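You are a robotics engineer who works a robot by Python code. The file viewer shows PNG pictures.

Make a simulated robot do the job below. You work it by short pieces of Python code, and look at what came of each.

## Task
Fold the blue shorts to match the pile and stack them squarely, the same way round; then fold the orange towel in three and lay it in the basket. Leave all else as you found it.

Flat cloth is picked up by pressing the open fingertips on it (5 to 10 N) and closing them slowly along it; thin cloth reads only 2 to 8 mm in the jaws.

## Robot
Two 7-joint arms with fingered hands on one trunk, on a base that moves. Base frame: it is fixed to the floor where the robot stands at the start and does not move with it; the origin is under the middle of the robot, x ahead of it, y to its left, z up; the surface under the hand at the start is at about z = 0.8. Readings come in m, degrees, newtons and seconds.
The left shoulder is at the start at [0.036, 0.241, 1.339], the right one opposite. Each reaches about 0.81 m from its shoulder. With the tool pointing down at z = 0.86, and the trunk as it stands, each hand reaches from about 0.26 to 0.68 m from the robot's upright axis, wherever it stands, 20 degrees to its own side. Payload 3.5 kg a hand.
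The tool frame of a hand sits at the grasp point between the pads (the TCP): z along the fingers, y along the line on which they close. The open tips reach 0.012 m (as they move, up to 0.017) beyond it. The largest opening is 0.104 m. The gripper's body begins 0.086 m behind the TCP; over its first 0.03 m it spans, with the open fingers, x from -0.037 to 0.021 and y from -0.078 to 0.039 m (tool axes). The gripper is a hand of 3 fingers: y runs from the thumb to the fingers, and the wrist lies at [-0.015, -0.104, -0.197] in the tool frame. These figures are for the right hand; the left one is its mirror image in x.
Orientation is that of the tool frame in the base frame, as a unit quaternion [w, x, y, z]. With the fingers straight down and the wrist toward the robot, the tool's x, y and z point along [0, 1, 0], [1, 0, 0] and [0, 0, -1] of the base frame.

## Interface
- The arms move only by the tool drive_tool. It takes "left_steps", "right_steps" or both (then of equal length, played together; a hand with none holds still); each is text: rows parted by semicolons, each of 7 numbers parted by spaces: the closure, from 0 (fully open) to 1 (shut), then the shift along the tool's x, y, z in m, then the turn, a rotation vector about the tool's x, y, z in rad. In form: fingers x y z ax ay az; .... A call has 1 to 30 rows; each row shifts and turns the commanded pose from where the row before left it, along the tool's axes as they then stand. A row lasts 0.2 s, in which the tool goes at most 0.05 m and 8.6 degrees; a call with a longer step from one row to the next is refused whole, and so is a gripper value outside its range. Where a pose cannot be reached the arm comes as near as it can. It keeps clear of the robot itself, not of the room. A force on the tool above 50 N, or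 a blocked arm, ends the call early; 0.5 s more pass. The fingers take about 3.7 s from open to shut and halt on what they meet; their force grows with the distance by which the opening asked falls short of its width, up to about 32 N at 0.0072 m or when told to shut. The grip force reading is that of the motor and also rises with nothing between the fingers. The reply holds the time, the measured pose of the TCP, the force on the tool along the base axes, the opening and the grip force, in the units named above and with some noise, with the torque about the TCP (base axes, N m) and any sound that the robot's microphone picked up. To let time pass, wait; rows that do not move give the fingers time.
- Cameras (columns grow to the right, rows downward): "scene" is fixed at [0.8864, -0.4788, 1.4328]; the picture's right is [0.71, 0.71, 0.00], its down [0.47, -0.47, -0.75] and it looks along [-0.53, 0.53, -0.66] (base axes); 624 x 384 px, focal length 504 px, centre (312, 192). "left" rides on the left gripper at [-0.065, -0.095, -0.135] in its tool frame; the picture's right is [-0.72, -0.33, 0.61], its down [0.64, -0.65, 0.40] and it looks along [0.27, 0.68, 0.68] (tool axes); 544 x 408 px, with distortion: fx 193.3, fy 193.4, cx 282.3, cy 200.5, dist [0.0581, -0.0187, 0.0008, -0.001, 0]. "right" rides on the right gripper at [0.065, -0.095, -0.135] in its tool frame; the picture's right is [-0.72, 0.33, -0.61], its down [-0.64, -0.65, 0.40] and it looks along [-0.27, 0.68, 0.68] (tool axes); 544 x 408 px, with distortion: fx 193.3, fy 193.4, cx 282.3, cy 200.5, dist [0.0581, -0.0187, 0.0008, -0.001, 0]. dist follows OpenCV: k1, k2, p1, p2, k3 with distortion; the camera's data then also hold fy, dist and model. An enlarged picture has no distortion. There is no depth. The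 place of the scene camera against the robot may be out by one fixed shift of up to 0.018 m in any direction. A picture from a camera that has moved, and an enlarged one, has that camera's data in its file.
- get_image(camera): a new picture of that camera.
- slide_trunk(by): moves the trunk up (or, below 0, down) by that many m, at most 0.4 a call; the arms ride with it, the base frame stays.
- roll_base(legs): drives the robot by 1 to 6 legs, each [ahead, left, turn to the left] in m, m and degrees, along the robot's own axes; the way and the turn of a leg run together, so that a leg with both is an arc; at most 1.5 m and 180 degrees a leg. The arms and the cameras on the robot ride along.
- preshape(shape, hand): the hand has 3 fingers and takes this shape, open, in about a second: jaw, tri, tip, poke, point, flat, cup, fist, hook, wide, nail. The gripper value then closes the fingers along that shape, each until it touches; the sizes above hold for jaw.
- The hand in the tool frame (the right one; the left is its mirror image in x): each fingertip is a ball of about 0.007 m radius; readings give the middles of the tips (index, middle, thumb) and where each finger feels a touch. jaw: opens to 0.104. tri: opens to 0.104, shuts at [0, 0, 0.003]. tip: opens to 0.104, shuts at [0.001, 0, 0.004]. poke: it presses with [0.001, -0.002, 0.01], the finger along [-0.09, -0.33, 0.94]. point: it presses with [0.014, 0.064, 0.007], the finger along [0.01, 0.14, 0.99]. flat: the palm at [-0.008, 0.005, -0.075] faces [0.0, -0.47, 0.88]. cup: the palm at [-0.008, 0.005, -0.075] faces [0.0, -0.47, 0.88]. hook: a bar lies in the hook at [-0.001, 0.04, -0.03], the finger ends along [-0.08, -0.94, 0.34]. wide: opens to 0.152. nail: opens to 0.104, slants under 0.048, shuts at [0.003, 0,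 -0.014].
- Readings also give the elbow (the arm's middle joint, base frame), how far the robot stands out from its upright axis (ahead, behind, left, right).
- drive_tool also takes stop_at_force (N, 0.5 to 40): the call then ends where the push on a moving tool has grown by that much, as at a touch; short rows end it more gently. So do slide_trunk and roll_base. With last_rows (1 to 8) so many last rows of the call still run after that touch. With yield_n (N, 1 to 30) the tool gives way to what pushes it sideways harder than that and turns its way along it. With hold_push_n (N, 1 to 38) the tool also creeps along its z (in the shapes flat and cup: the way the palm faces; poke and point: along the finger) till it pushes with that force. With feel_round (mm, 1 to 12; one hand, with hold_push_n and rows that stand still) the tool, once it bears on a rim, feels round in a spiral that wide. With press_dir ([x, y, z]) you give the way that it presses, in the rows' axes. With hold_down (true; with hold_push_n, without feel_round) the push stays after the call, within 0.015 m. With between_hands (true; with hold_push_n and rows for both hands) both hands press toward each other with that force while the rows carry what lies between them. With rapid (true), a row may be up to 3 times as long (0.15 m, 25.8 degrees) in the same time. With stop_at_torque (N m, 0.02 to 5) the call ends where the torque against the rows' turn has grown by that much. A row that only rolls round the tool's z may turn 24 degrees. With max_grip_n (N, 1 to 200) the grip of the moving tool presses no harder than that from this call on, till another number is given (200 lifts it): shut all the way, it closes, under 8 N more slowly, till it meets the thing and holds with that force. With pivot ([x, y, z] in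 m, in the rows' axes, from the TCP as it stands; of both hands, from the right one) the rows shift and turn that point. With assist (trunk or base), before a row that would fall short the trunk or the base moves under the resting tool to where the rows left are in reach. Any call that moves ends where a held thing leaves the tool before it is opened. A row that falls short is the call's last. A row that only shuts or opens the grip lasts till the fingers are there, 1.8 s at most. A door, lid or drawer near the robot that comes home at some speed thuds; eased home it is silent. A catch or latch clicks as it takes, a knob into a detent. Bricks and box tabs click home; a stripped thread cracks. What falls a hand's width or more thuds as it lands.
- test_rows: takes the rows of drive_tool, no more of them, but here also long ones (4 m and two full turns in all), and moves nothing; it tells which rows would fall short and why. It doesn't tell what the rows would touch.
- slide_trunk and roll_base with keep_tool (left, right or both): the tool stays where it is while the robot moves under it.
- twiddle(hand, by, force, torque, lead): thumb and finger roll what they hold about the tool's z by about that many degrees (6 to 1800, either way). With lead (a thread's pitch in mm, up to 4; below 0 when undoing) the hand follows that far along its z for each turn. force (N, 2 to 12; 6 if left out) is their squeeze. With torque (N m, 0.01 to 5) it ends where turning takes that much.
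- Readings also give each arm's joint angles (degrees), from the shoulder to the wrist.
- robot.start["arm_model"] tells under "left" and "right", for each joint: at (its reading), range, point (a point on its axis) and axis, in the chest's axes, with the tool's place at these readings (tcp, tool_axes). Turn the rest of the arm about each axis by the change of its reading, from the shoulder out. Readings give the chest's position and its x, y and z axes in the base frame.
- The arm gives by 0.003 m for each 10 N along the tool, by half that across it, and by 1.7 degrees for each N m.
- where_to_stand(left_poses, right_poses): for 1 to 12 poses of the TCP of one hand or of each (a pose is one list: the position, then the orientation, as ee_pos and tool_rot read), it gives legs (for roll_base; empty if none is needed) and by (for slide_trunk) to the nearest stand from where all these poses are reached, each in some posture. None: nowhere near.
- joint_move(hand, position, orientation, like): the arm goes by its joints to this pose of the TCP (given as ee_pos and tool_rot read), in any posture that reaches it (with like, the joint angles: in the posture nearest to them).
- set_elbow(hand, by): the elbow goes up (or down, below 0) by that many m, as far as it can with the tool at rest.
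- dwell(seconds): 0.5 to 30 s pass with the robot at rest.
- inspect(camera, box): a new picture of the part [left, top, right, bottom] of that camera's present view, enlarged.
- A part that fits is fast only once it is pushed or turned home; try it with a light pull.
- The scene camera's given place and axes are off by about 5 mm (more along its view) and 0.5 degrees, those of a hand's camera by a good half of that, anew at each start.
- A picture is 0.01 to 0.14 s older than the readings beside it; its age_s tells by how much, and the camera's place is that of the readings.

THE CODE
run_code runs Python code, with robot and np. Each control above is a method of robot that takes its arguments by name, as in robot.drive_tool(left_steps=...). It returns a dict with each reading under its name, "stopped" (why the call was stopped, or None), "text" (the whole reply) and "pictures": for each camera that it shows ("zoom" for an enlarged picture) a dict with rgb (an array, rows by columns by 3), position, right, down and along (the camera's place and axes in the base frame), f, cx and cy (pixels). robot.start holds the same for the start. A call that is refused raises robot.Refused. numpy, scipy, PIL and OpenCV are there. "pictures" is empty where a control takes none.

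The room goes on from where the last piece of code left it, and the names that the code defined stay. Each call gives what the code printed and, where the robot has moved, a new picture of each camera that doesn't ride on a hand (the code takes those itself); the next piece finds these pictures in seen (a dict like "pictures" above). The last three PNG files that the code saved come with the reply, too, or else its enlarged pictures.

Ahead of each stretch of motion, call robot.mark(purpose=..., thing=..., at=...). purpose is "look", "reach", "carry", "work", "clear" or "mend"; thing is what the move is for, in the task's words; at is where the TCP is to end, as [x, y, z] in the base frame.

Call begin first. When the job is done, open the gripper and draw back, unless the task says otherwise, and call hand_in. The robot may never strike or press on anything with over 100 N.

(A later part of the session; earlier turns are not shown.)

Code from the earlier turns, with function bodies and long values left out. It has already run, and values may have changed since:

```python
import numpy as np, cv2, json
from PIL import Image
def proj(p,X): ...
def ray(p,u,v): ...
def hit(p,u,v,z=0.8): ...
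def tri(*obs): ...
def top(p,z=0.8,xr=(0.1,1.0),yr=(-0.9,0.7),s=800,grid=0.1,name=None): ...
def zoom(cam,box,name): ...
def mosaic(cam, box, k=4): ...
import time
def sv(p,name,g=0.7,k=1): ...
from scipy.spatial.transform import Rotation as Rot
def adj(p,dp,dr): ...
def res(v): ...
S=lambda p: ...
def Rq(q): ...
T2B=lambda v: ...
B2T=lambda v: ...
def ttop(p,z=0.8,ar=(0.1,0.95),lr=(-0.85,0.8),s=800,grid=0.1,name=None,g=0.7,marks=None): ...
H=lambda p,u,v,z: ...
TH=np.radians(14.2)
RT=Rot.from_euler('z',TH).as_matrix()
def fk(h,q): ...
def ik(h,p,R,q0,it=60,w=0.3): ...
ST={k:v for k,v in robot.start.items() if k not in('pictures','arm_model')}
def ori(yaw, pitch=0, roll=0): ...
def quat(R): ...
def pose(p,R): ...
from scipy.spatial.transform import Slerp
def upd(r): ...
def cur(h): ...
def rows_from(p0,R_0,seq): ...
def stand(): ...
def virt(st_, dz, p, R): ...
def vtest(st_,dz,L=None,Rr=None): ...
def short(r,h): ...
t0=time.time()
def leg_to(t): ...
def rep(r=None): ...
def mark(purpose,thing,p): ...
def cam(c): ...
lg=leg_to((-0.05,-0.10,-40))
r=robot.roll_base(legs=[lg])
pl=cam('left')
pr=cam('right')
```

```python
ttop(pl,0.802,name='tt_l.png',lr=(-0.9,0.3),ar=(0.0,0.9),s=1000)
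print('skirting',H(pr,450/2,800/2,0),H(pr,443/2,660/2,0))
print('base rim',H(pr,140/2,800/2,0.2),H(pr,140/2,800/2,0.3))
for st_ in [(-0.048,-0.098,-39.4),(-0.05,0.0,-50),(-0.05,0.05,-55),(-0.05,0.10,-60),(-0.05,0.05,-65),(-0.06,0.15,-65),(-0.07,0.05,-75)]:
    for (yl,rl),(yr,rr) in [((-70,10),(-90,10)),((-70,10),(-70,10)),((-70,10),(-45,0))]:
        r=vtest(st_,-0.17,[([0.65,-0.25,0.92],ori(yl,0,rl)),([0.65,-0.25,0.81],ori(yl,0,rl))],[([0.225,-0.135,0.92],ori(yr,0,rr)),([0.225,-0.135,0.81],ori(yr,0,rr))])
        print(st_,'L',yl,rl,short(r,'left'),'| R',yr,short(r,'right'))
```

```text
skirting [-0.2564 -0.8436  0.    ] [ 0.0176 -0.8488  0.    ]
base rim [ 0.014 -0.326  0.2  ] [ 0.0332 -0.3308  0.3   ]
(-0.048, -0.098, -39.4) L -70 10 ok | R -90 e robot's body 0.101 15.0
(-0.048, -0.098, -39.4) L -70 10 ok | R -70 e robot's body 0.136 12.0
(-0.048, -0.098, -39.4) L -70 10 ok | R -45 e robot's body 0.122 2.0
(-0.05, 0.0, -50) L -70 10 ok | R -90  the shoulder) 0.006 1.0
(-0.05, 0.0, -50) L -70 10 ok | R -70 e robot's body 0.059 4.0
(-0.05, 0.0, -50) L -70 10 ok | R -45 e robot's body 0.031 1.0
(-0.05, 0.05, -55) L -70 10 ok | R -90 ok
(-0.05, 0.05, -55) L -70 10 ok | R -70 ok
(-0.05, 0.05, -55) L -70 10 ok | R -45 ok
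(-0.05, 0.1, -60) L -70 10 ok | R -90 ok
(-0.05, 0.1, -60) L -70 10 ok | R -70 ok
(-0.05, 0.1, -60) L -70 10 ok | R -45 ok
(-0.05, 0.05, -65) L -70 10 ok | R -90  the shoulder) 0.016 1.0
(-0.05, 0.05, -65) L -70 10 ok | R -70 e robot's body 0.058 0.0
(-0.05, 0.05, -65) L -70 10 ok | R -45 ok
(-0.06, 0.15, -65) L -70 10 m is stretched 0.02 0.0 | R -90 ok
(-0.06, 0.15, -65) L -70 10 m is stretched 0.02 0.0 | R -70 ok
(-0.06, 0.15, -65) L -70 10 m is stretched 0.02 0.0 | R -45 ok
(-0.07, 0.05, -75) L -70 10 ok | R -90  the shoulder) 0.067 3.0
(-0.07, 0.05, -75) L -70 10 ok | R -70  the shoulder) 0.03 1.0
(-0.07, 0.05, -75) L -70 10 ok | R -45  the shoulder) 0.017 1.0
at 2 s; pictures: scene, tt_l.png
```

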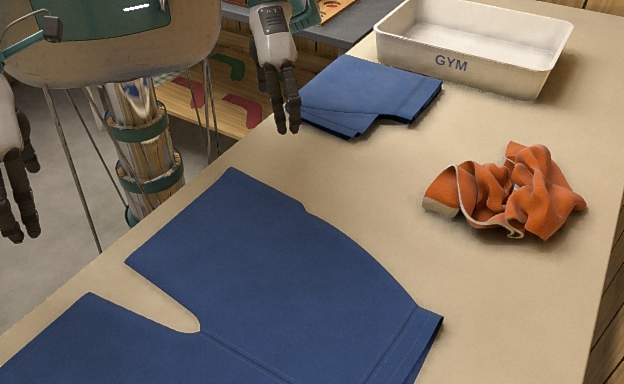

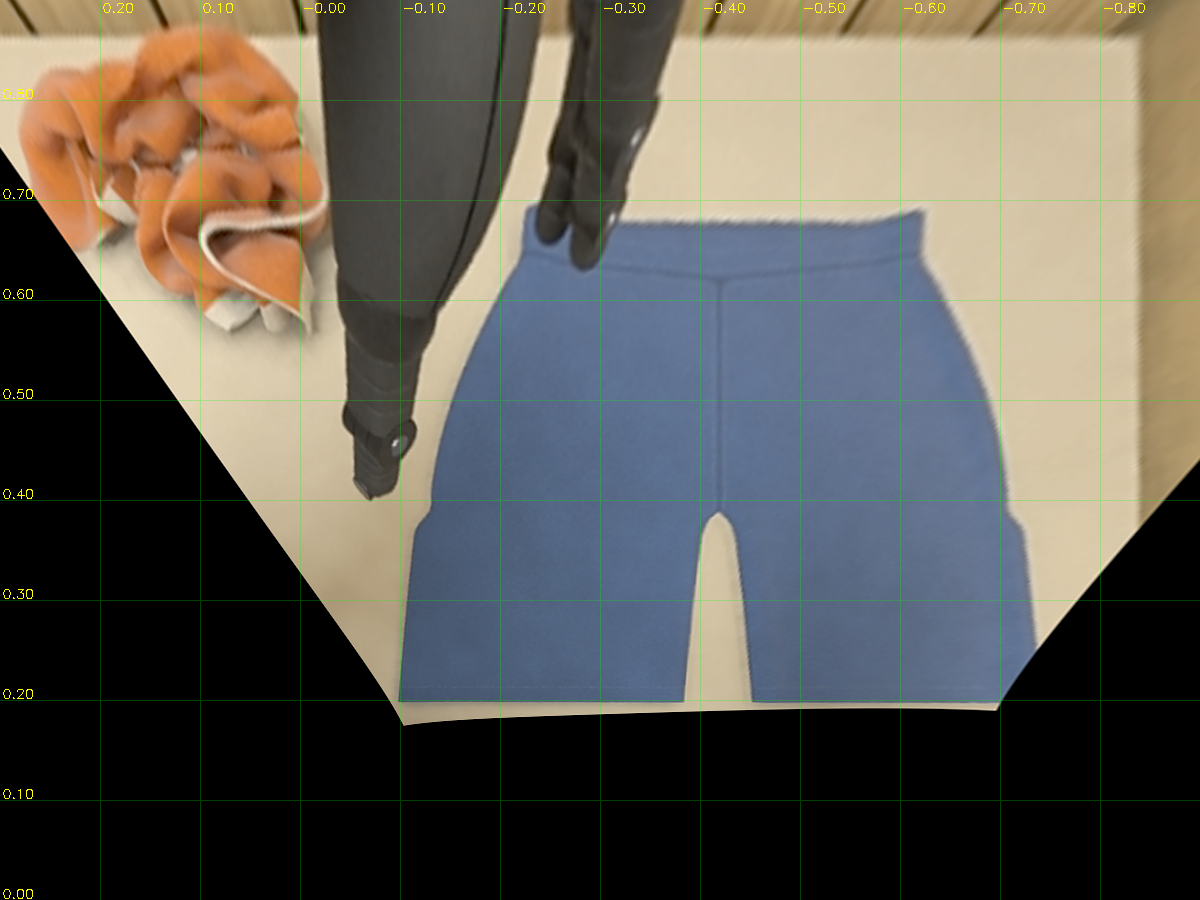

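```python
from scipy.interpolate import PchipInterpolator, CubicSpline
from scipy.spatial.transform import RotationSpline
G={'left':0.0,'right':0.0}
def path(W,ds=0.04,dang=7.5,nmin=1,smooth=True,ease=True):
    # W: {hand:[(g,p,R),...]} with equal numbers of waypoints (start = present pose). returns {hand:[(g,p,R)...]}
    full={h:[(G[h],)+tuple(START.get(h) or cur(h))]+[(g,np.array(p,float),R) for g,p,R in w] for h,w in W.items()}
    n=len(next(iter(full.values())))
    seg=np.zeros(n-1)
    for h,w in full.items():
        for i in range(n-1):
            seg[i]=max(seg[i],np.linalg.norm(w[i+1][1]-w[i][1])/ds,np.degrees(Rot.from_matrix(w[i][2].T@w[i+1][2]).magnitude())/dang,abs(w[i+1][0]-w[i][0])/0.06,1e-2)
    t=np.r_[0,np.cumsum(seg)]
    N=max(nmin,int(np.ceil(t[-1])))
    while True:
        u=np.arange(0,N+1)/N
        if ease and N>=4:
            v=np.minimum(1,np.minimum(np.arange(N)+1,N-np.arange(N))/2.2); u=np.r_[0,np.cumsum(v)]/v.sum()
        tt=np.clip(u*t[-1],0,t[-1]); out={}; ok=True
        for h,w in full.items():
            Pp=np.array([x[1] for x in w])
            pp=PchipInterpolator(t,Pp)(tt) if (smooth and n>2) else np.stack([np.interp(tt,t,Pp[:,k]) for k in range(3)],1)
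            rr=Slerp(t,Rot.from_matrix([x[2] for x in w]))(tt)
            gg=np.interp(tt,t,[x[0] for x in w])
            if np.linalg.norm(np.diff(pp,axis=0),axis=1).max()>min(0.049,ds*1.2) or np.degrees((rr[:-1].inv()*rr[1:]).magnitude()).max()>min(8.5,dang*1.15): ok=False
            out[h]=[(gg[i],pp[i],rr[i].as_matrix()) for i in range(1,N+1)]
        if ok: return out
        N+=1
START={}
CMD={}
def steps(seqs):
    return {h+'_steps':rows_from(*(START.get(h) or cur(h)),s) for h,s in seqs.items()}
def test(seqs):
    s2={h:(s if len(s)<=30 else [s[int(i)] for i in np.linspace(0,len(s)-1,30).round()]) for h,s in seqs.items()}
    r=robot.test_rows(**steps(s2)); t='\n'.join(x for x in r['text'].split('\n') if 'fingertips' not in x); return t
def run(seqs,quiet=False,**kw):
    n=len(next(iter(seqs.values()))); i=0
    nch=int(np.ceil(n/30)); sz=int(np.ceil(n/nch))
    while i<n:
        part={h:s[i:i+sz] for h,s in seqs.items()}
        r=robot.drive_tool(**steps(part),**kw); upd(r)
        for h in part: G[h]=part[h][-1][0]; START.pop(h,None)
        i+=sz
        if r['stopped']: break
    if not quiet: rep(r)
    return r
def go(W,check=True,ds=0.04,dang=7.5,nmin=1,smooth=True,ease=True,**kw):
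    s=path(W,ds,dang,nmin,smooth,ease)
    if check:
        t=test(s)
        if 'every row is in reach' not in t: print('NOT RUN:',t); return None
    return run(s,**kw)
mark('reach','blue shorts',[0.64,-0.266,0.81])
r=robot.roll_base(legs=[leg_to((-0.05,0.07,-55))]); rep(r)
gL=np.array([0.64,-0.266,0]); gR=np.array([0.222,-0.142,0])
W={'left':[(0.47,gL+[-0.005,0,1.05],ori(-80,0,8))],'right':[(0.47,gR+[0,0,1.05],ori(-85,0,5))]}
s=path(W); print(len(s['left']),test(s))
```

```text
stopped: None  t= 4.0
left [ 0.3232 -0.1038  1.0288] z [ 0.  0. -1.] y [ 0.57 -0.82  0.  ] w 0.1037 gf 0.0 F [-0.4  0.1  0.1] elb [0.26 0.21 1.05] q [   2   20  -14  143    6 -101   24]
right [ 0.119  -0.376   1.0366] z [ 0.  0. -1.] y [ 0.57 -0.82  0.  ] w 0.1037 gf 0.0 F [ 0.3 -0.1 -0.5] elb [-0.19 -0.27  1.09] q [  31   17  -38  117    8 -100   41]
stand [-5.0e-02  6.1e-02 -5.5e+01] chest [-0.041  0.052  1.34 ] [ 0.034 -0.029  0.999] [0.53, 0.24, 0.4, 0.38]
9 right hand would fall short: row 6, 7, 8, 9 (row 6: the arm would meet the robot's body; short by 0.032 m and 4.0 degrees; the last pose is in reach with the trunk moved by -0.1 m; with assist the robot looks for a place from which the rows are in reach)
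at 4 s; pictures: scene
```

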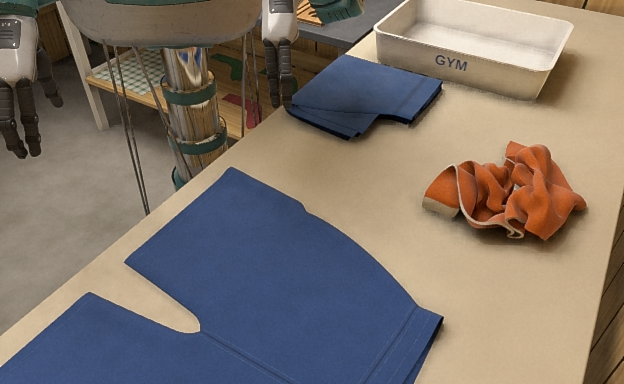

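```python
for yr,rr in [(-90,10),(-90,15),(-85,10),(-70,10),(-60,10),(-45,0),(-45,10)]:
  for zz in [1.05,1.10]:
    W={'left':[(0.47,gL+[-0.005,0,zz],ori(-80,0,8)),(0.47,gL+[0,0,0.98],ori(-80,0,8))],'right':[(0.47,gR+[0,0,zz],ori(yr,0,rr)),(0.47,gR+[0,0,0.98],ori(yr,0,rr))]}
    s=path(W); print(yr,rr,zz,len(s['left']),test(s)[:170])
```

```text
-90 10 1.05 15 right hand would fall short: row 6, 7, 8, 9, 10, 11, 12 (row 6: the arm would meet the robot's body; short by 0.012 m and 1.0 degrees; the last pose is in reach with the 
-90 10 1.1 17 every row is in reach
-90 15 1.05 15 right hand would fall short: row 7, 8, 9, 10, 11, 12 (row 7: the arm would meet the robot's body; short by 0.02 m and 3.0 degrees; the last pose is in reach with the trun
-90 15 1.1 17 every row is in reach
-85 10 1.05 15 right hand would fall short: row 6, 7, 8, 9, 10, 11 (row 6: the arm would meet the robot's body; short by 0.003 m and 0.0 degrees; the last pose is in reach with the trun
-85 10 1.1 17 right hand would fall short: row 5, 6, 7, 8, 9, 10, 11, 12 (row 5: the arm would meet the robot's body; short by 0.024 m and 2.0 degrees; the last pose is in reach with t
-70 10 1.05 15 right hand would fall short: row 8, 9, 10, 11 (row 8: the arm would meet the robot's body; short by 0.005 m and 0.0 degrees; another posture of the arm reaches the last p
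-70 10 1.1 17 every row is in reach
-60 10 1.05 15 every row is in reach
-60 10 1.1 17 every row is in reach
-45 0 1.05 15 every row is in reach
-45 0 1.1 17 every row is in reach
-45 10 1.05 15 every row is in reach
-45 10 1.1 17 every row is in reach
at 4 s; pictures: scene
```

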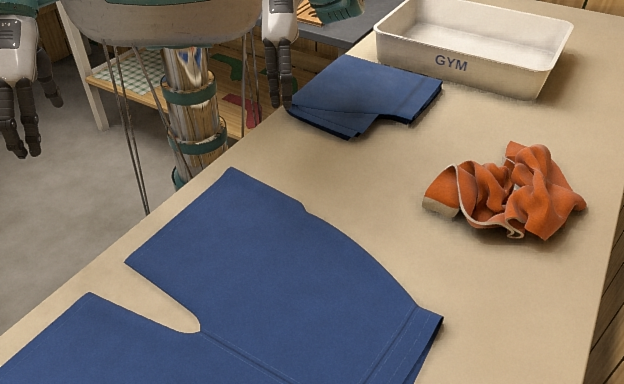

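```python
gR=np.array([0.225,-0.142,0]); OL=ori(-80,0,8); OR=ori(-65,0,8)
W={'left':[(0.47,gL+[-0.005,0,1.07],OL)],'right':[(0.47,gR+[0,0,1.08],OR)]}
r=go(W)
if r and not r['stopped'] and min(ST['left_elbow'][2],ST['right_elbow'][2])>1.08:
    r=robot.slide_trunk(by=-0.17); rep(r)
    pl=cam('left'); pr=cam('right'); sv(pl,'l.png',0.8,2); sv(pr,'r.png',0.8,2)
```

```text
NOT RUN: right hand would fall short: row 7, 8, 9 (row 7: the arm would meet the robot's body; short by 0.03 m and 1.0 degrees; another posture of the arm reaches the last pose; with assist the robot looks for a place from which the rows are in reach)
at 4 s; pictures: scene
```

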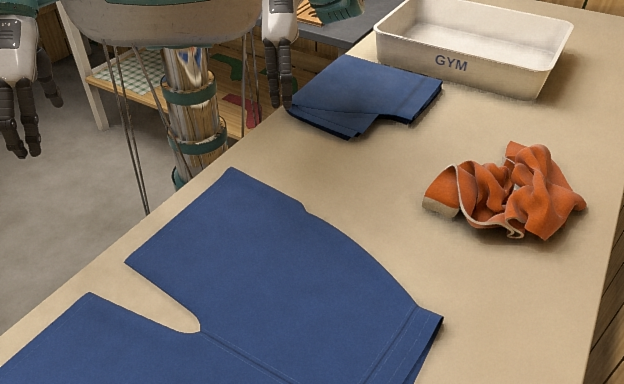

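```python
for yr,rr in [(-65,8),(-60,10),(-70,10)]:
  for zz in [1.05,1.08]:
   for ds in [0.04,0.03]:
    OR=ori(yr,0,rr)
    W={'left':[(0.25,[0.50,-0.19,1.06],ori(-68,0,4)),(0.47,gL+[-0.005,0,zz],OL)],'right':[(0.25,[0.215,-0.27,1.07],ori(-58,0,rr)),(0.47,gR+[0,0,zz],OR)]}
    s=path(W,ds=ds); print(yr,rr,zz,ds,len(s['left']),test(s)[:130])
```

```text
-65 8 1.05 0.04 9 every row is in reach
-65 8 1.05 0.03 12 every row is in reach
-65 8 1.08 0.04 9 every row is in reach
-65 8 1.08 0.03 12 every row is in reach
-60 10 1.05 0.04 9 every row is in reach
-60 10 1.05 0.03 12 every row is in reach
-60 10 1.08 0.04 9 every row is in reach
-60 10 1.08 0.03 12 every row is in reach
-70 10 1.05 0.04 9 every row is in reach
-70 10 1.05 0.03 12 every row is in reach
-70 10 1.08 0.04 9 every row is in reach
-70 10 1.08 0.03 12 every row is in reach
at 4 s; pictures: scene
```

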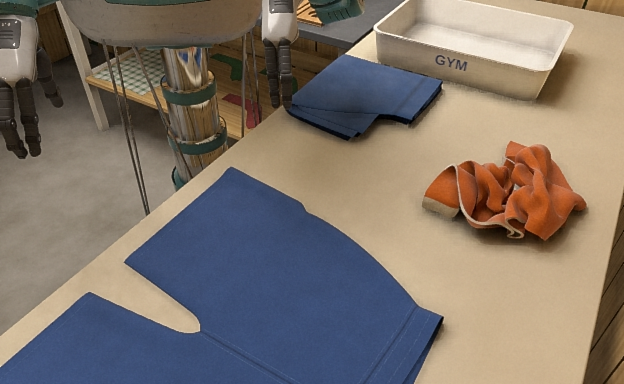

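```python
OR=ori(-70,0,8); zz=1.055
W={'left':[(0.25,[0.50,-0.19,1.05],ori(-68,0,4)),(0.47,gL+[-0.005,0,zz],OL)],'right':[(0.25,[0.215,-0.27,1.06],ori(-58,0,8)),(0.47,gR+[0,0,zz],OR)]}
r=go(W,ds=0.035)
if r and not r['stopped'] and min(ST['left_elbow'][2],ST['right_elbow'][2])>1.08:
    r=robot.slide_trunk(by=-0.17); rep(r)
    pl=cam('left'); pr=cam('right'); sv(pl,'l.png',0.8,2); sv(pr,'r.png',0.8,2)
```

```text
stopped: None  t= 6.6
["left joints allow a turn about the tool's z of: [10.0, -90.0]", "right joints allow a turn about the tool's z of: [50.0, -100.0]"]
left [ 0.6351 -0.2664  1.0551] z [ 0.13  0.02 -0.99] y [ 0.17 -0.98  0.  ] w 0.0494 gf 0.0 F [ 0.2 -0.   0.8] elb [0.41 0.03 1.22] q [ 62  23 -13  43  39 -67 -38]
right [ 0.2248 -0.1421  1.0553] z [ 0.13  0.05 -0.99] y [ 0.34 -0.94  0.  ] w 0.0583 gf 10.5 F [-0.  -0.5 -0.5] elb [-0.02 -0.28  1.21] q [  66   -8  -91  108   29 -115  120]
stand [-5.0e-02  6.1e-02 -5.5e+01] chest [-0.041  0.052  1.341] [ 0.034 -0.029  0.999] [0.73, 0.24, 0.45, 0.3]
stopped: None  t= 9.3
left [ 0.6345 -0.2664  0.8859] z [ 0.13  0.03 -0.99] y [ 0.18 -0.98 -0.  ] w 0.0535 gf 0.0 F [ 0.3 -0.2  0.6] elb [0.43 0.04 1.01] q [ 58  27 -10  64  39 -75 -30]
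right [ 0.2256 -0.1432  0.8778] z [ 0.12  0.07 -0.99] y [ 0.34 -0.94 -0.03] w 0.054 gf 0.1 F [ 0.3 -0.2 -0.2] elb [ 0.02 -0.31  1.06] q [  77  -10  -96  112   38 -115  131]
stand [-4.70e-02  6.10e-02 -5.49e+01] chest [-0.018  0.019  1.17 ] [ 0.119 -0.103  0.988] [0.73, 0.24, 0.45, 0.3]
at 9 s; pictures: scene, l.png, r.png
```

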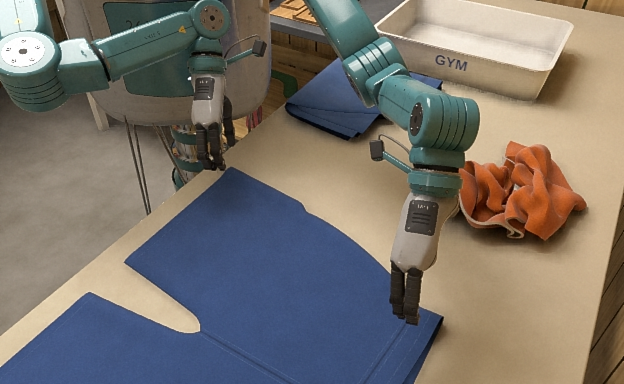

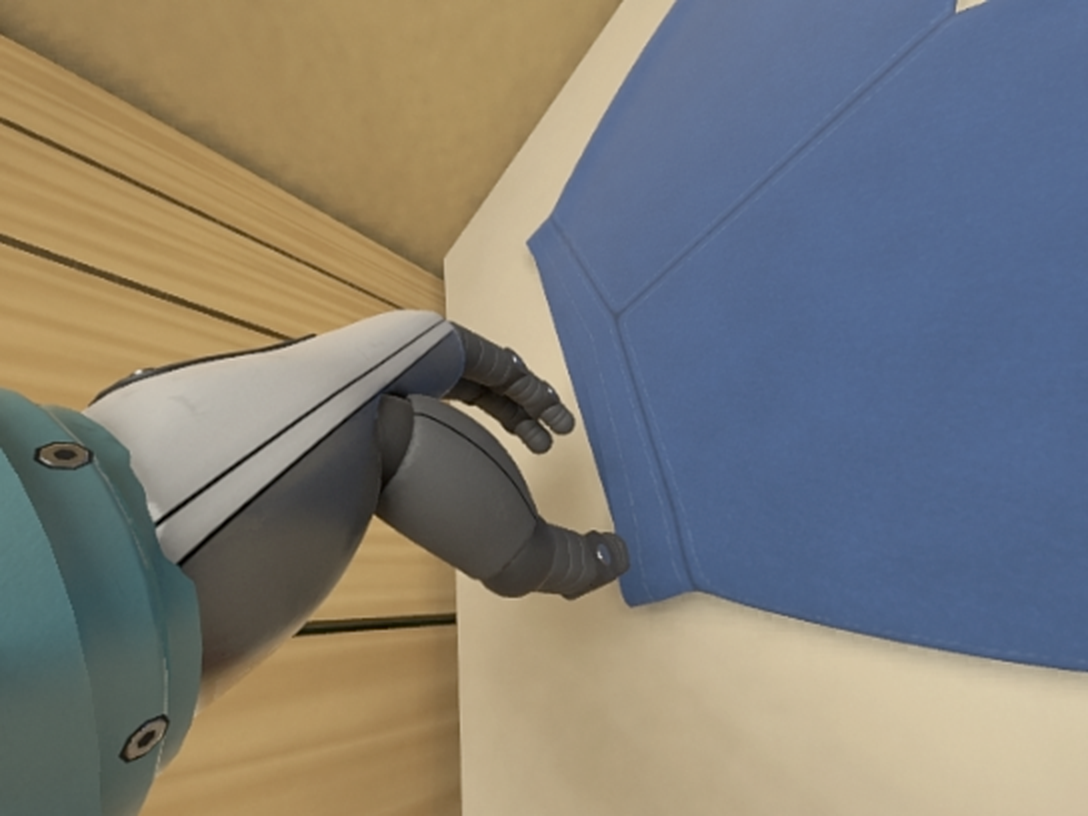

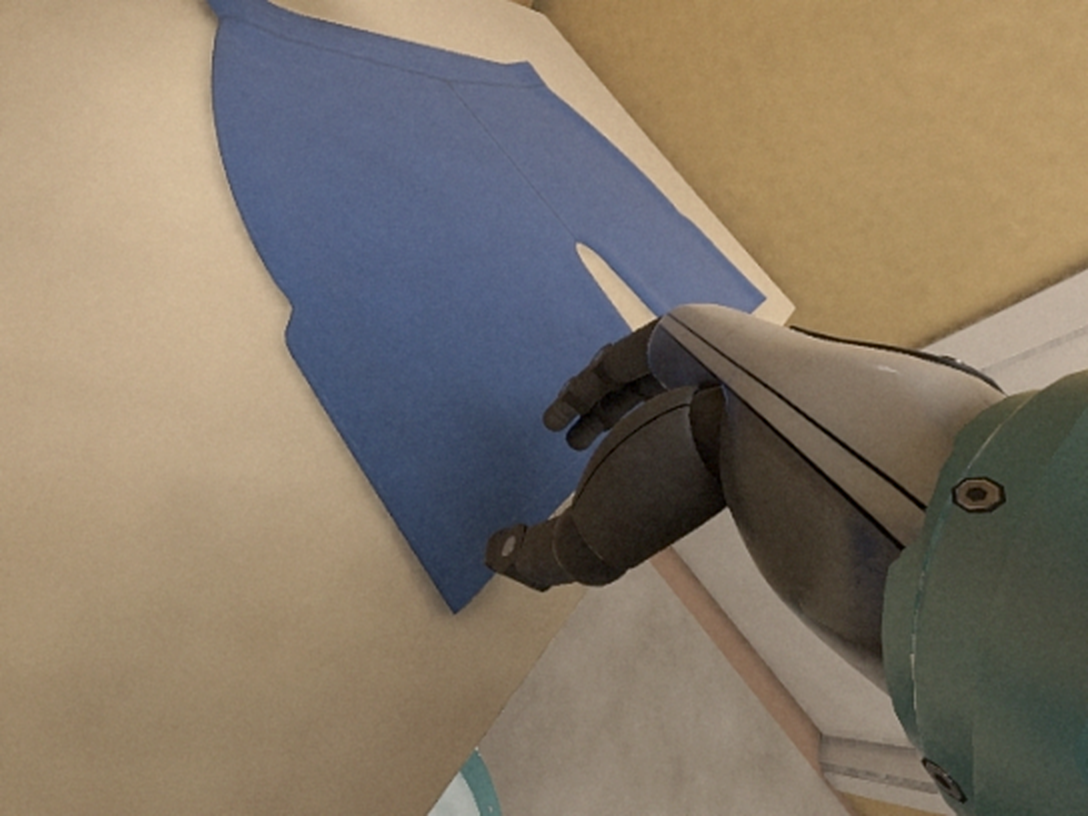

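```python
def tips(h,p=None,R=None):
    if p is None: p,R=cur(h)
    return np.array([p+R@np.array(t) for t in ST[h+'_fingertips']])
OL=ori(-80,0,3); OR=ori(-62,0,6)
tl=tips('left',gL+[0,0,0.812],OL); tr=tips('right',gR+[0,0,0.812],OR); print(tl.round(4),tr.round(4))
a=ttop(pl,0.806,ar=(0.55,0.75),lr=(-0.4,-0.15),s=2500,grid=0.05,marks=[[t] for t in tl])
b=ttop(pr,0.803,ar=(0.12,0.32),lr=(-0.3,-0.05),s=2500,grid=0.05,marks=[[t] for t in tr])
Image.fromarray(np.hstack([a,b[:a.shape[0]]])).save('g.png')
s=path({'left':[(0.47,gL+[0,0,0.83],OL),(0.47,gL+[0,0,0.80],OL)],'right':[(0.47,gR+[0,0,0.83],OR),(0.47,gR+[0,0,0.80],OR)]},ds=0.02); print(test(s))
```

```text
[[ 0.6405 -0.3005  0.8074]
 [ 0.657  -0.2986  0.8084]
 [ 0.6342 -0.2323  0.8085]] [[ 0.2459 -0.1689  0.8089]
 [ 0.2326 -0.1779  0.807 ]
 [ 0.2089 -0.1103  0.8095]]
right hand would fall short: row 1, 2, 3, 4, 5 (row 1: the arm would meet the robot's body; short by 0.005 m and 1.0 degrees; another posture of the arm reaches the last pose; with assist the robot looks for a place from which the rows are in reach)
at 9 s; pictures: scene, g.png
```

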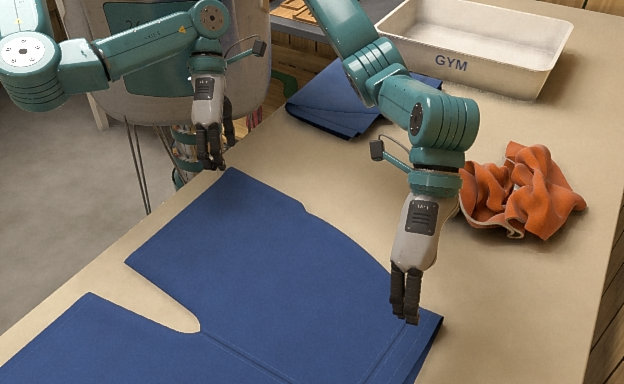

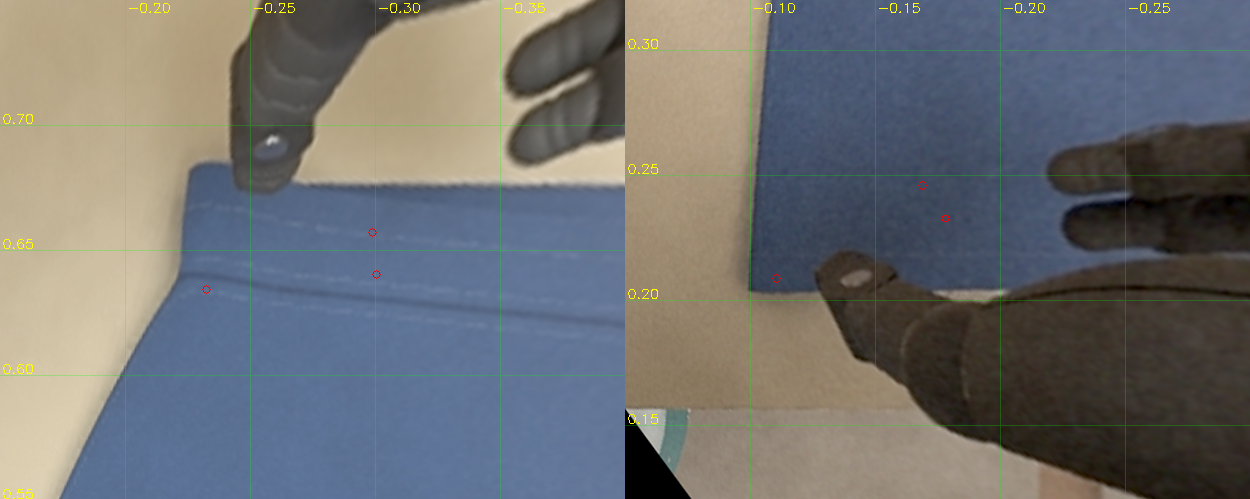

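```python
gR=np.array([0.231,-0.143,0]); gL=np.array([0.645,-0.266,0])
for yr in [-80,-70,-60,-50]:
  for rr in [4,8,12]:
    OR=ori(yr,0,rr)
    s=path({'left':[(0.47,gL+[0,0,0.84],OL),(0.47,gL+[0,0,0.805],OL),(0.47,gL+[0,-0.06,0.90],OL)],'right':[(0.47,gR+[0,0,0.84],OR),(0.47,gR+[0,0,0.805],OR),(0.47,gR+[0,-0.09,0.94],OR)]},ds=0.02); print(yr,rr,len(s['left']),test(s)[:150])
```

```text
-80 4 23 every row is in reach
-80 8 23 every row is in reach
-80 12 23 right hand would fall short: row 2, 3, 4, 5, 6, 7, 8 (row 2: the arm would meet the robot's body; short by 0.006 m and 2.0 degrees; another posture of
-70 4 23 every row is in reach
-70 8 23 every row is in reach
-70 12 23 right hand would fall short: row 2, 3, 4, 5, 6, 7, 8 (row 2: the arm would meet the robot's body; short by 0.008 m and 1.0 degrees; another posture of
-60 4 23 every row is in reach
-60 8 23 right hand would fall short: row 2, 3, 4, 5, 6, 7, 8 (row 2: the arm would meet the robot's body; short by 0.007 m and 2.0 degrees; another posture of
-60 12 23 right hand would fall short: row 2, 3, 4, 5, 6, 7, 8 (row 2: the arm would meet the robot's body; short by 0.008 m and 2.0 degrees; another posture of
-50 4 24 every row is in reach
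-50 8 23 right hand would fall short: row 2, 3, 4, 5, 6, 7, 8 (row 2: the arm would meet the robot's body; short by 0.007 m and 4.0 degrees; another posture of
-50 12 24 right hand would fall short: row 2, 3, 4, 5, 6, 7, 8, 9 (row 2: the arm would meet the robot's body; short by 0.006 m and 4.0 degrees; another posture
at 9 s; pictures: scene
```

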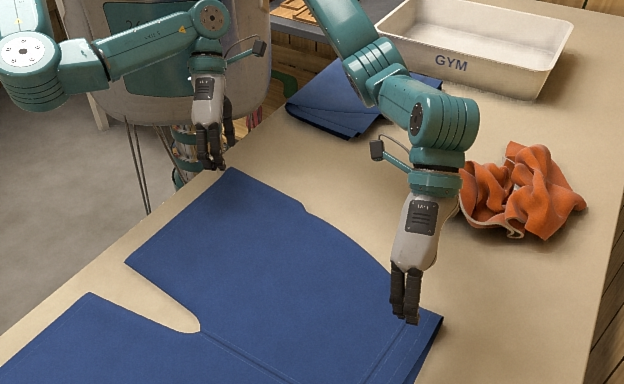

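```python
OR=ori(-78,0,2); gR=np.array([0.227,-0.143,0])
r=go({'left':[(0.47,gL+[0,0,0.822],OL)],'right':[(0.47,gR+[0,0,0.822],OR)]},ds=0.02)
def still(g,n,dy=0.0): return '; '.join([f'{x:.3f} 0 {dy/n:.5f} 0 0 0 0' for x in (np.linspace(g[0],g[1],n+1)[1:] if isinstance(g,tuple) else [g]*n)])
if r and not r['stopped']:
    r=robot.drive_tool(left_steps=still(0.47,6),right_steps=still(0.47,6),hold_push_n=7); rep(r); print(r['text'])
    pl=cam('left'); pr=cam('right'); sv(pl,'l.png',0.8,2); sv(pr,'r.png',0.8,2)
```

```text
stopped: None  t= 10.6
["left joints allow a turn about the tool's z of: [10.0, -100.0]", "right joints allow a turn about the tool's z of: [20.0, -20.0]"]
left [ 0.6455 -0.2662  0.8206] z [ 0.06  0.01 -1.  ] y [ 0.17 -0.98  0.  ] w 0.0537 gf 0.0 F [ 0.3 -0.2  0.7] elb [0.42 0.02 1.01] q [ 59  25  -9  47  43 -65 -40]
right [ 0.2271 -0.1437  0.8208] z [ 0.03  0.01 -1.  ] y [ 0.21 -0.98 -0.  ] w 0.054 gf 0.0 F [ 0.1 -0.   0.5] elb [ 0.03 -0.28  1.04] q [  73  -16 -103   98   38 -115  134]
stand [-4.70e-02  6.10e-02 -5.49e+01] chest [-0.017  0.019  1.171] [ 0.119 -0.103  0.988] [0.74, 0.24, 0.48, 0.3]
stopped: None  t= 12.3
["left joints allow a turn about the tool's z of: [10.0, -100.0]", "right joints allow a turn about the tool's z of: [20.0, -220.0]"]
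left [ 0.6453 -0.2666  0.8141] z [ 0.06 -0.   -1.  ] y [ 0.17 -0.98  0.01] w 0.0545 gf 0.1 F [-0.3  0.7  7.3] elb [0.42 0.02 1.01] q [ 59  25  -9  46  44 -64 -41]
right [ 0.227  -0.1435  0.8132] z [ 0.03  0.   -1.  ] y [ 0.21 -0.98  0.  ] w 0.0548 gf 0.0 F [ 0.4 -0.5  6.2] elb [ 0.03 -0.28  1.03] q [  72  -16 -104   97   37 -114  134]
stand [-4.70e-02  6.10e-02 -5.49e+01] chest [-0.018  0.019  1.171] [ 0.118 -0.102  0.988] [0.74, 0.24, 0.48, 0.31]
time: 12.3
left_ee_pos: [0.691, -0.1002, 0.8141]
left_tool_rot: [-0.001, 0.977, 0.21, 0.029]
left_ft_force: [-0.5, 0.6, 7.3]
left_mean force: [-0.26, 0.54, 4.07]
left_wrist_torque: [-0.01, -0.01, 0.01]
left_width: 0.0545
left_finger_force: 0.1
left_shape: jaw
left_fingertips: [[-0.0057, 0.0341, 0.0043], [0.0109, 0.0351, 0.0042], [0.0, -0.0342, 0.0035]]
left_joint angles: [58.6, 24.6, -8.8, 45.6, 43.8, -63.9, -41.3]
left_elbow: [0.403, 0.127, 1.01]
right_ee_pos: [0.2553, -0.0834, 0.8132]
right_tool_rot: [-0.001, 0.974, 0.226, 0.014]
right_ft_force: [0.5, -0.4, 6.2]
right_mean force: [0.11, -0.4, 3.52]
right_wrist_torque: [-0.19, 0.0, 0.01]
right_width: 0.0548
right_finger_force: 0.0
right_shape: jaw
right_fingertips: [[0.0053, 0.0347, 0.004], [-0.0106, 0.0353, 0.0039], [0.0, -0.0354, 0.0019]]
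right_joint angles: [71.9, -15.8, -103.6, 96.6, 36.6, -114.4, 134.3]
right_elbow: [0.096, -0.261, 1.033]
left joints allow a turn about the tool's z of: [10.0, -100.0]
right joints allow a turn about the tool's z of: [20.0, -220.0]
trunk travel left (down, up): [-0.265, 0.49]
robot x, y, heading: [-0.0605, 0.0476, -40.7]
stands out: [0.74, 0.24, 0.48, 0.31]
chest position: [-0.0223, 0.0143, 1.1709]
chest axes: [[0.7484, -0.6446, -0.1565], [0.6526, 0.7577, 0.0003], [0.1184, -0.1024, 0.9877]]
at 12 s; pictures: scene, l.png, r.png
```

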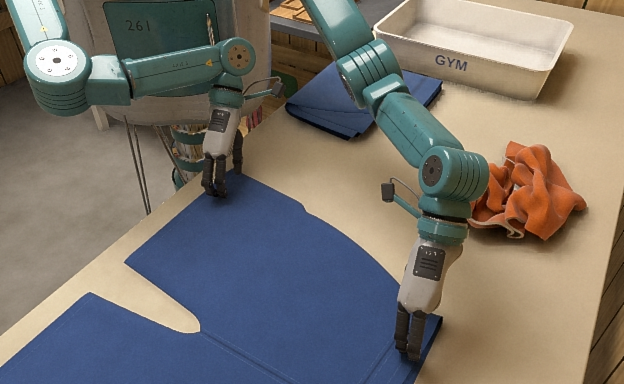

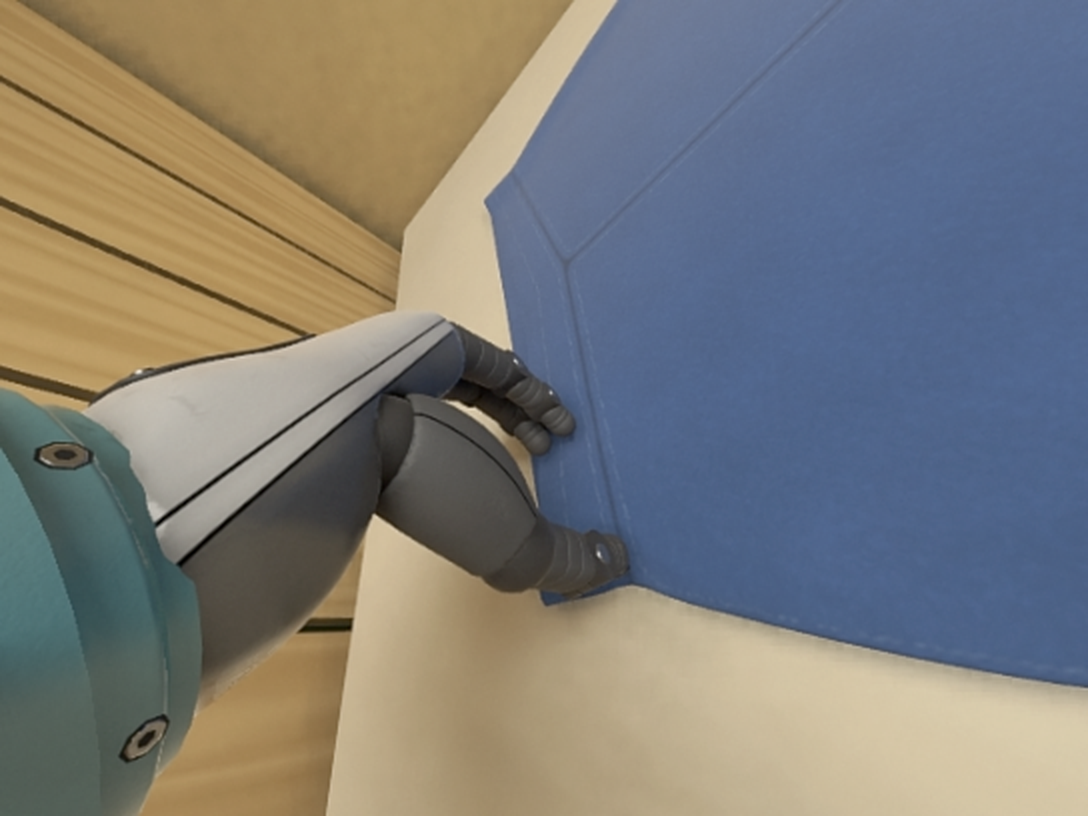

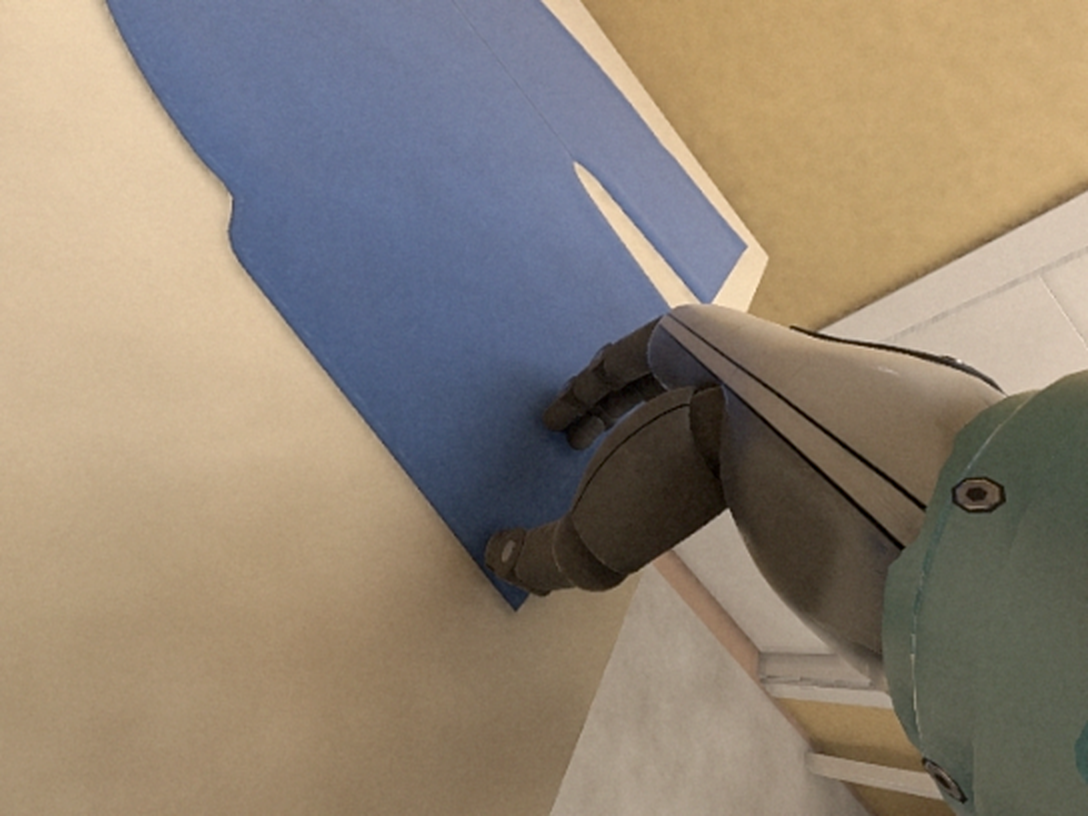

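```python
mark('work','blue shorts',[0.649,-0.288,0.814])
st_=still((0.47,1.0),13,0.022)+'; '+still(1.0,2)
r=robot.drive_tool(left_steps=st_,right_steps=st_,hold_push_n=7); G['left']=G['right']=1.0; rep(r); print(r['text'])
def near(h,name,box=None,g=0.65):
    box=box or ([215,160,375,320] if h=='left' else [190,160,350,320])
    p=robot.inspect(camera=h,box=box)['pictures']['zoom']
    return (255*(p['rgb']/255.)**g).astype(np.uint8)
def both(name='n.png'):
    a=near('left',None); b=near('right',None); hh=min(a.shape[0],b.shape[0])
    Image.fromarray(np.hstack([a[:hh],b[:hh]])).save(name)
def wide(name='w.png',g=0.75):
    global pl,pr
    pl=cam('left'); pr=cam('right')
    im=np.hstack([pl['rgb'],pr['rgb']]); im=(255*(im/255.)**g).astype(np.uint8)
    Image.fromarray(im).resize((1632,612),Image.LANCZOS).save(name)
both(); wide()
```

```text
stopped: None  t= 15.8
["left joints allow a turn about the tool's z of: [0.0, -90.0]", "right joints allow a turn about the tool's z of: [40.0, -130.0]"]
left [ 0.6499 -0.2873  0.8134] z [ 0.06  0.   -1.  ] y [ 0.17 -0.98  0.01] w 0.0095 gf 32.2 F [0.4 2.  7.7] elb [ 0.42 -0.    1.04] q [ 66  22 -10  33  43 -60 -45]
right [ 0.2329 -0.1638  0.8125] z [ 0.03  0.01 -1.  ] y [ 0.21 -0.98 -0.  ] w 0.0089 gf 31.6 F [1.7 1.9 7.7] elb [ 0.02 -0.29  1.04] q [  73  -13 -103   96   36 -112  132]
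stand [-4.70e-02  6.10e-02 -5.49e+01] chest [-0.018  0.02   1.171] [ 0.118 -0.102  0.988] [0.74, 0.24, 0.47, 0.3]
time: 15.8
left_ee_pos: [0.7005, -0.1191, 0.8134]
left_tool_rot: [-0.003, 0.977, 0.21, 0.029]
left_ft_force: [-0.1, 2.0, 7.7]
left_mean force: [-1.18, 1.98, 7.84]
left_wrist_torque: [-0.05, 0.08, -0.07]
left_width: 0.0095
left_finger_force: 32.2
left_shape: jaw
left_fingertips: [[-0.005, 0.0098, 0.0036], [0.0113, 0.0098, 0.002], [-0.0015, -0.0059, 0.0001]]
left_joint angles: [65.8, 21.6, -10.0, 32.8, 43.1, -59.5, -45.4]
left_elbow: [0.411, 0.1, 1.037]
right_ee_pos: [0.266, -0.1017, 0.8125]
right_tool_rot: [-0.004, 0.974, 0.227, 0.017]
right_ft_force: [1.2, 2.3, 7.7]
right_mean force: [-0.18, 2.14, 7.56]
right_wrist_torque: [-0.09, -0.09, 0.03]
right_width: 0.0089
right_finger_force: 31.6
right_shape: jaw
right_fingertips: [[0.0066, 0.0117, 0.0036], [-0.0114, 0.0104, 0.002], [0.0029, -0.0032, 0.0002]]
right_joint angles: [73.0, -13.2, -102.8, 96.5, 36.1, -111.9, 132.1]
right_elbow: [0.093, -0.275, 1.036]
left joints allow a turn about the tool's z of: [0.0, -90.0]
right joints allow a turn about the tool's z of: [40.0, -130.0]
trunk travel left (down, up): [-0.265, 0.49]
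robot x, y, heading: [-0.0605, 0.0476, -40.7]
stands out: [0.74, 0.24, 0.47, 0.3]
chest position: [-0.0224, 0.0147, 1.1709]
chest axes: [[0.7484, -0.6446, -0.1562], [0.6526, 0.7577, 0.0001], [0.1182, -0.102, 0.9877]]
at 16 s; pictures: scene, n.png, w.png
```

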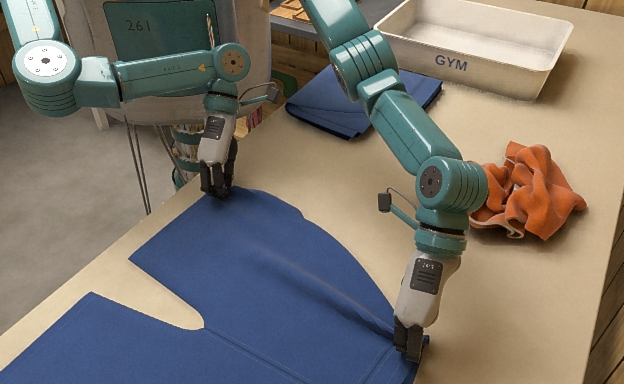

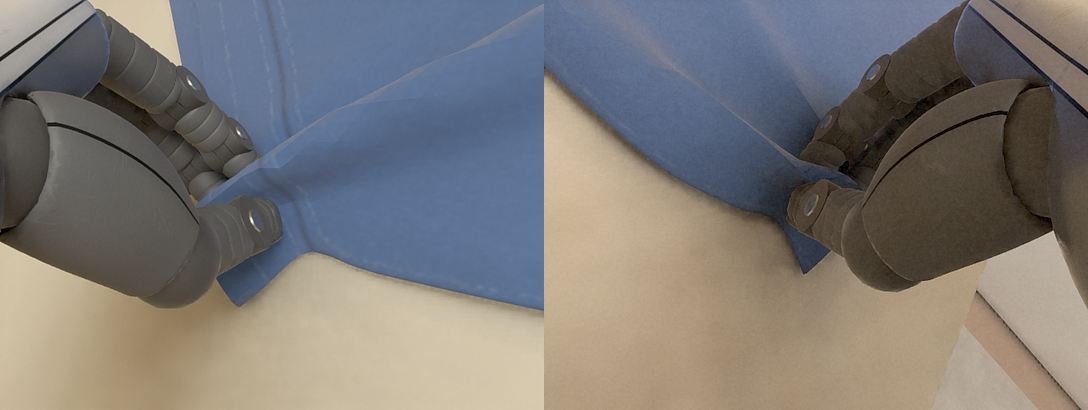

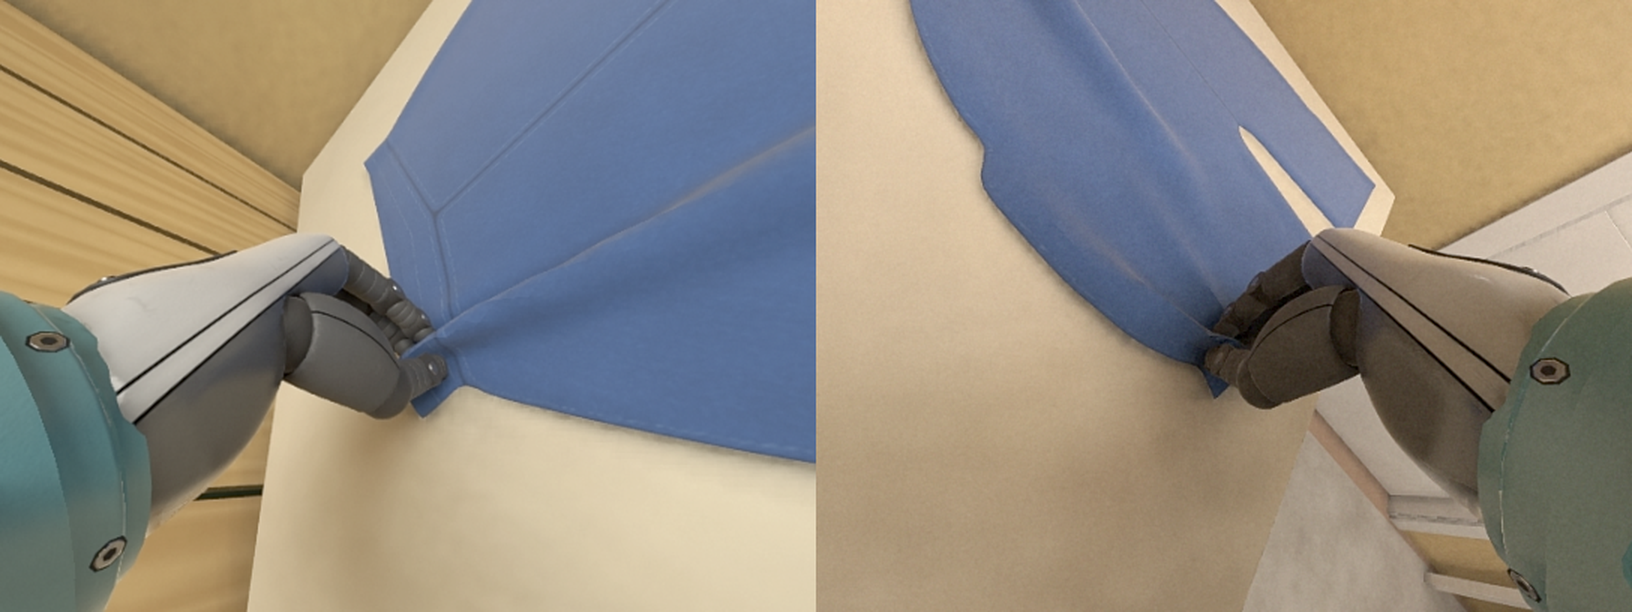

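```python
mark('work','blue shorts',[0.648,-0.33,0.90])
W={'left':[(1,[0.650,-0.295,0.845],ori(-81,0,5)),(1,[0.648,-0.33,0.90],ori(-85,-8,12))],
   'right':[(1,[0.233,-0.182,0.87],ori(-80,0,2)),(1,[0.231,-0.29,0.995],ori(-88,-18,2))]}
r=go(W,ds=0.025)
both(); wide()
```

```text
NOT RUN: left hand would fall short: row 10 (row 10: the arm is stretched; short by 0.004 m and 1.0 degrees; the last pose is in reach with the trunk moved by -0.15 m; with assist the robot looks for a place from which the rows are in reach)
at 16 s; pictures: scene, n.png, w.png
```

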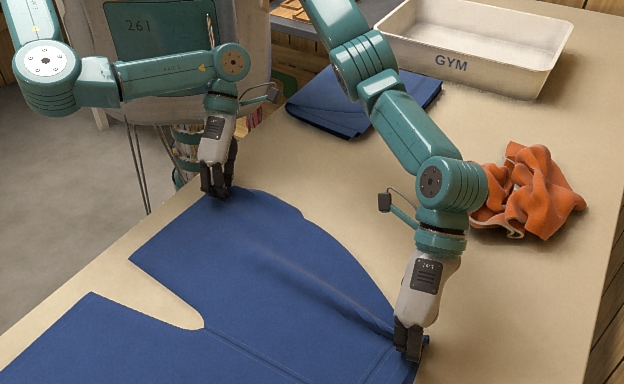

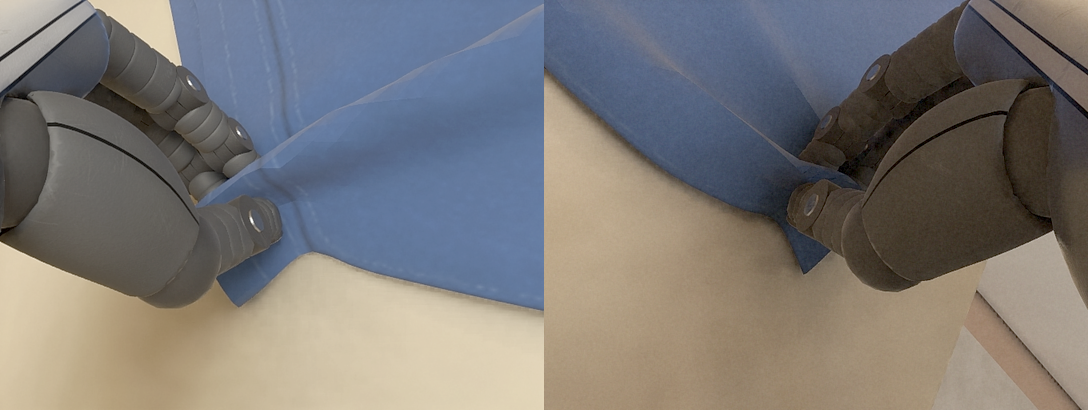

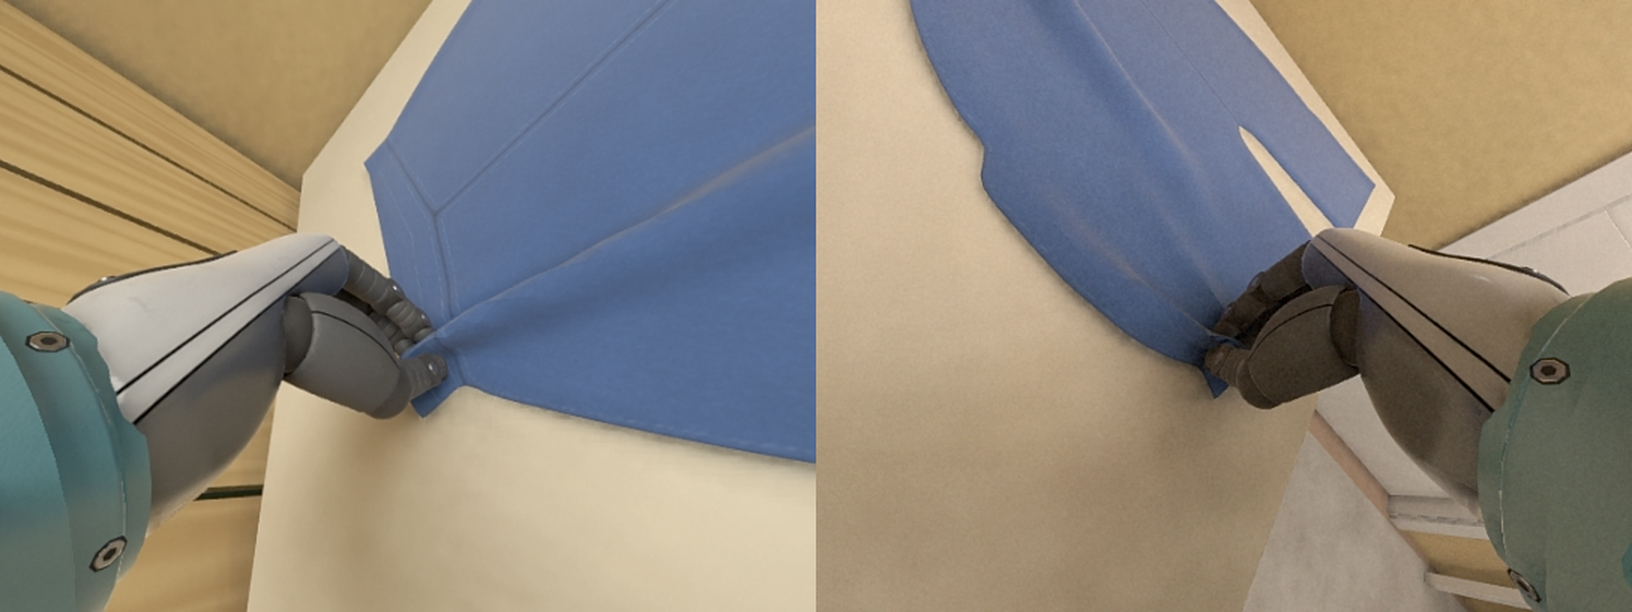

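```python
mark('work','blue shorts',[0.646,-0.32,0.895])
W={'left':[(1,[0.649,-0.293,0.845],ori(-81,0,6)),(1,[0.646,-0.32,0.895],ori(-83,-5,14))],
   'right':[(1,[0.233,-0.182,0.87],ori(-80,0,2)),(1,[0.231,-0.28,0.99],ori(-88,-18,2))]}
r=go(W,ds=0.025)
both(); wide()
```

```text
stopped: None  t= 18.2
["left joints allow a turn about the tool's z of: [10.0, -90.0]", "right joints allow a turn about the tool's z of: [90.0, -200.0]"]
left [ 0.6456 -0.3206  0.8905] z [ 0.22  0.11 -0.97] y [ 0.12 -0.99 -0.09] w 0.0054 gf 32.1 F [-0.7 -0.4 -0.3] elb [ 0.42 -0.03  1.07] q [ 73  19 -18  39  33 -68 -38]
right [ 0.2308 -0.2808  0.9864] z [ 0.02  0.31 -0.95] y [ 0.03 -0.95 -0.31] w 0.0078 gf 32.0 F [ 0.7  0.1 -0.9] elb [-0.03 -0.38  1.2 ] q [ 104    6  -88   97   79 -101  123]
stand [-4.70e-02  6.10e-02 -5.49e+01] chest [-0.017  0.019  1.171] [ 0.119 -0.102  0.988] [0.77, 0.24, 0.4, 0.31]
at 18 s; pictures: scene, n.png, w.png
```

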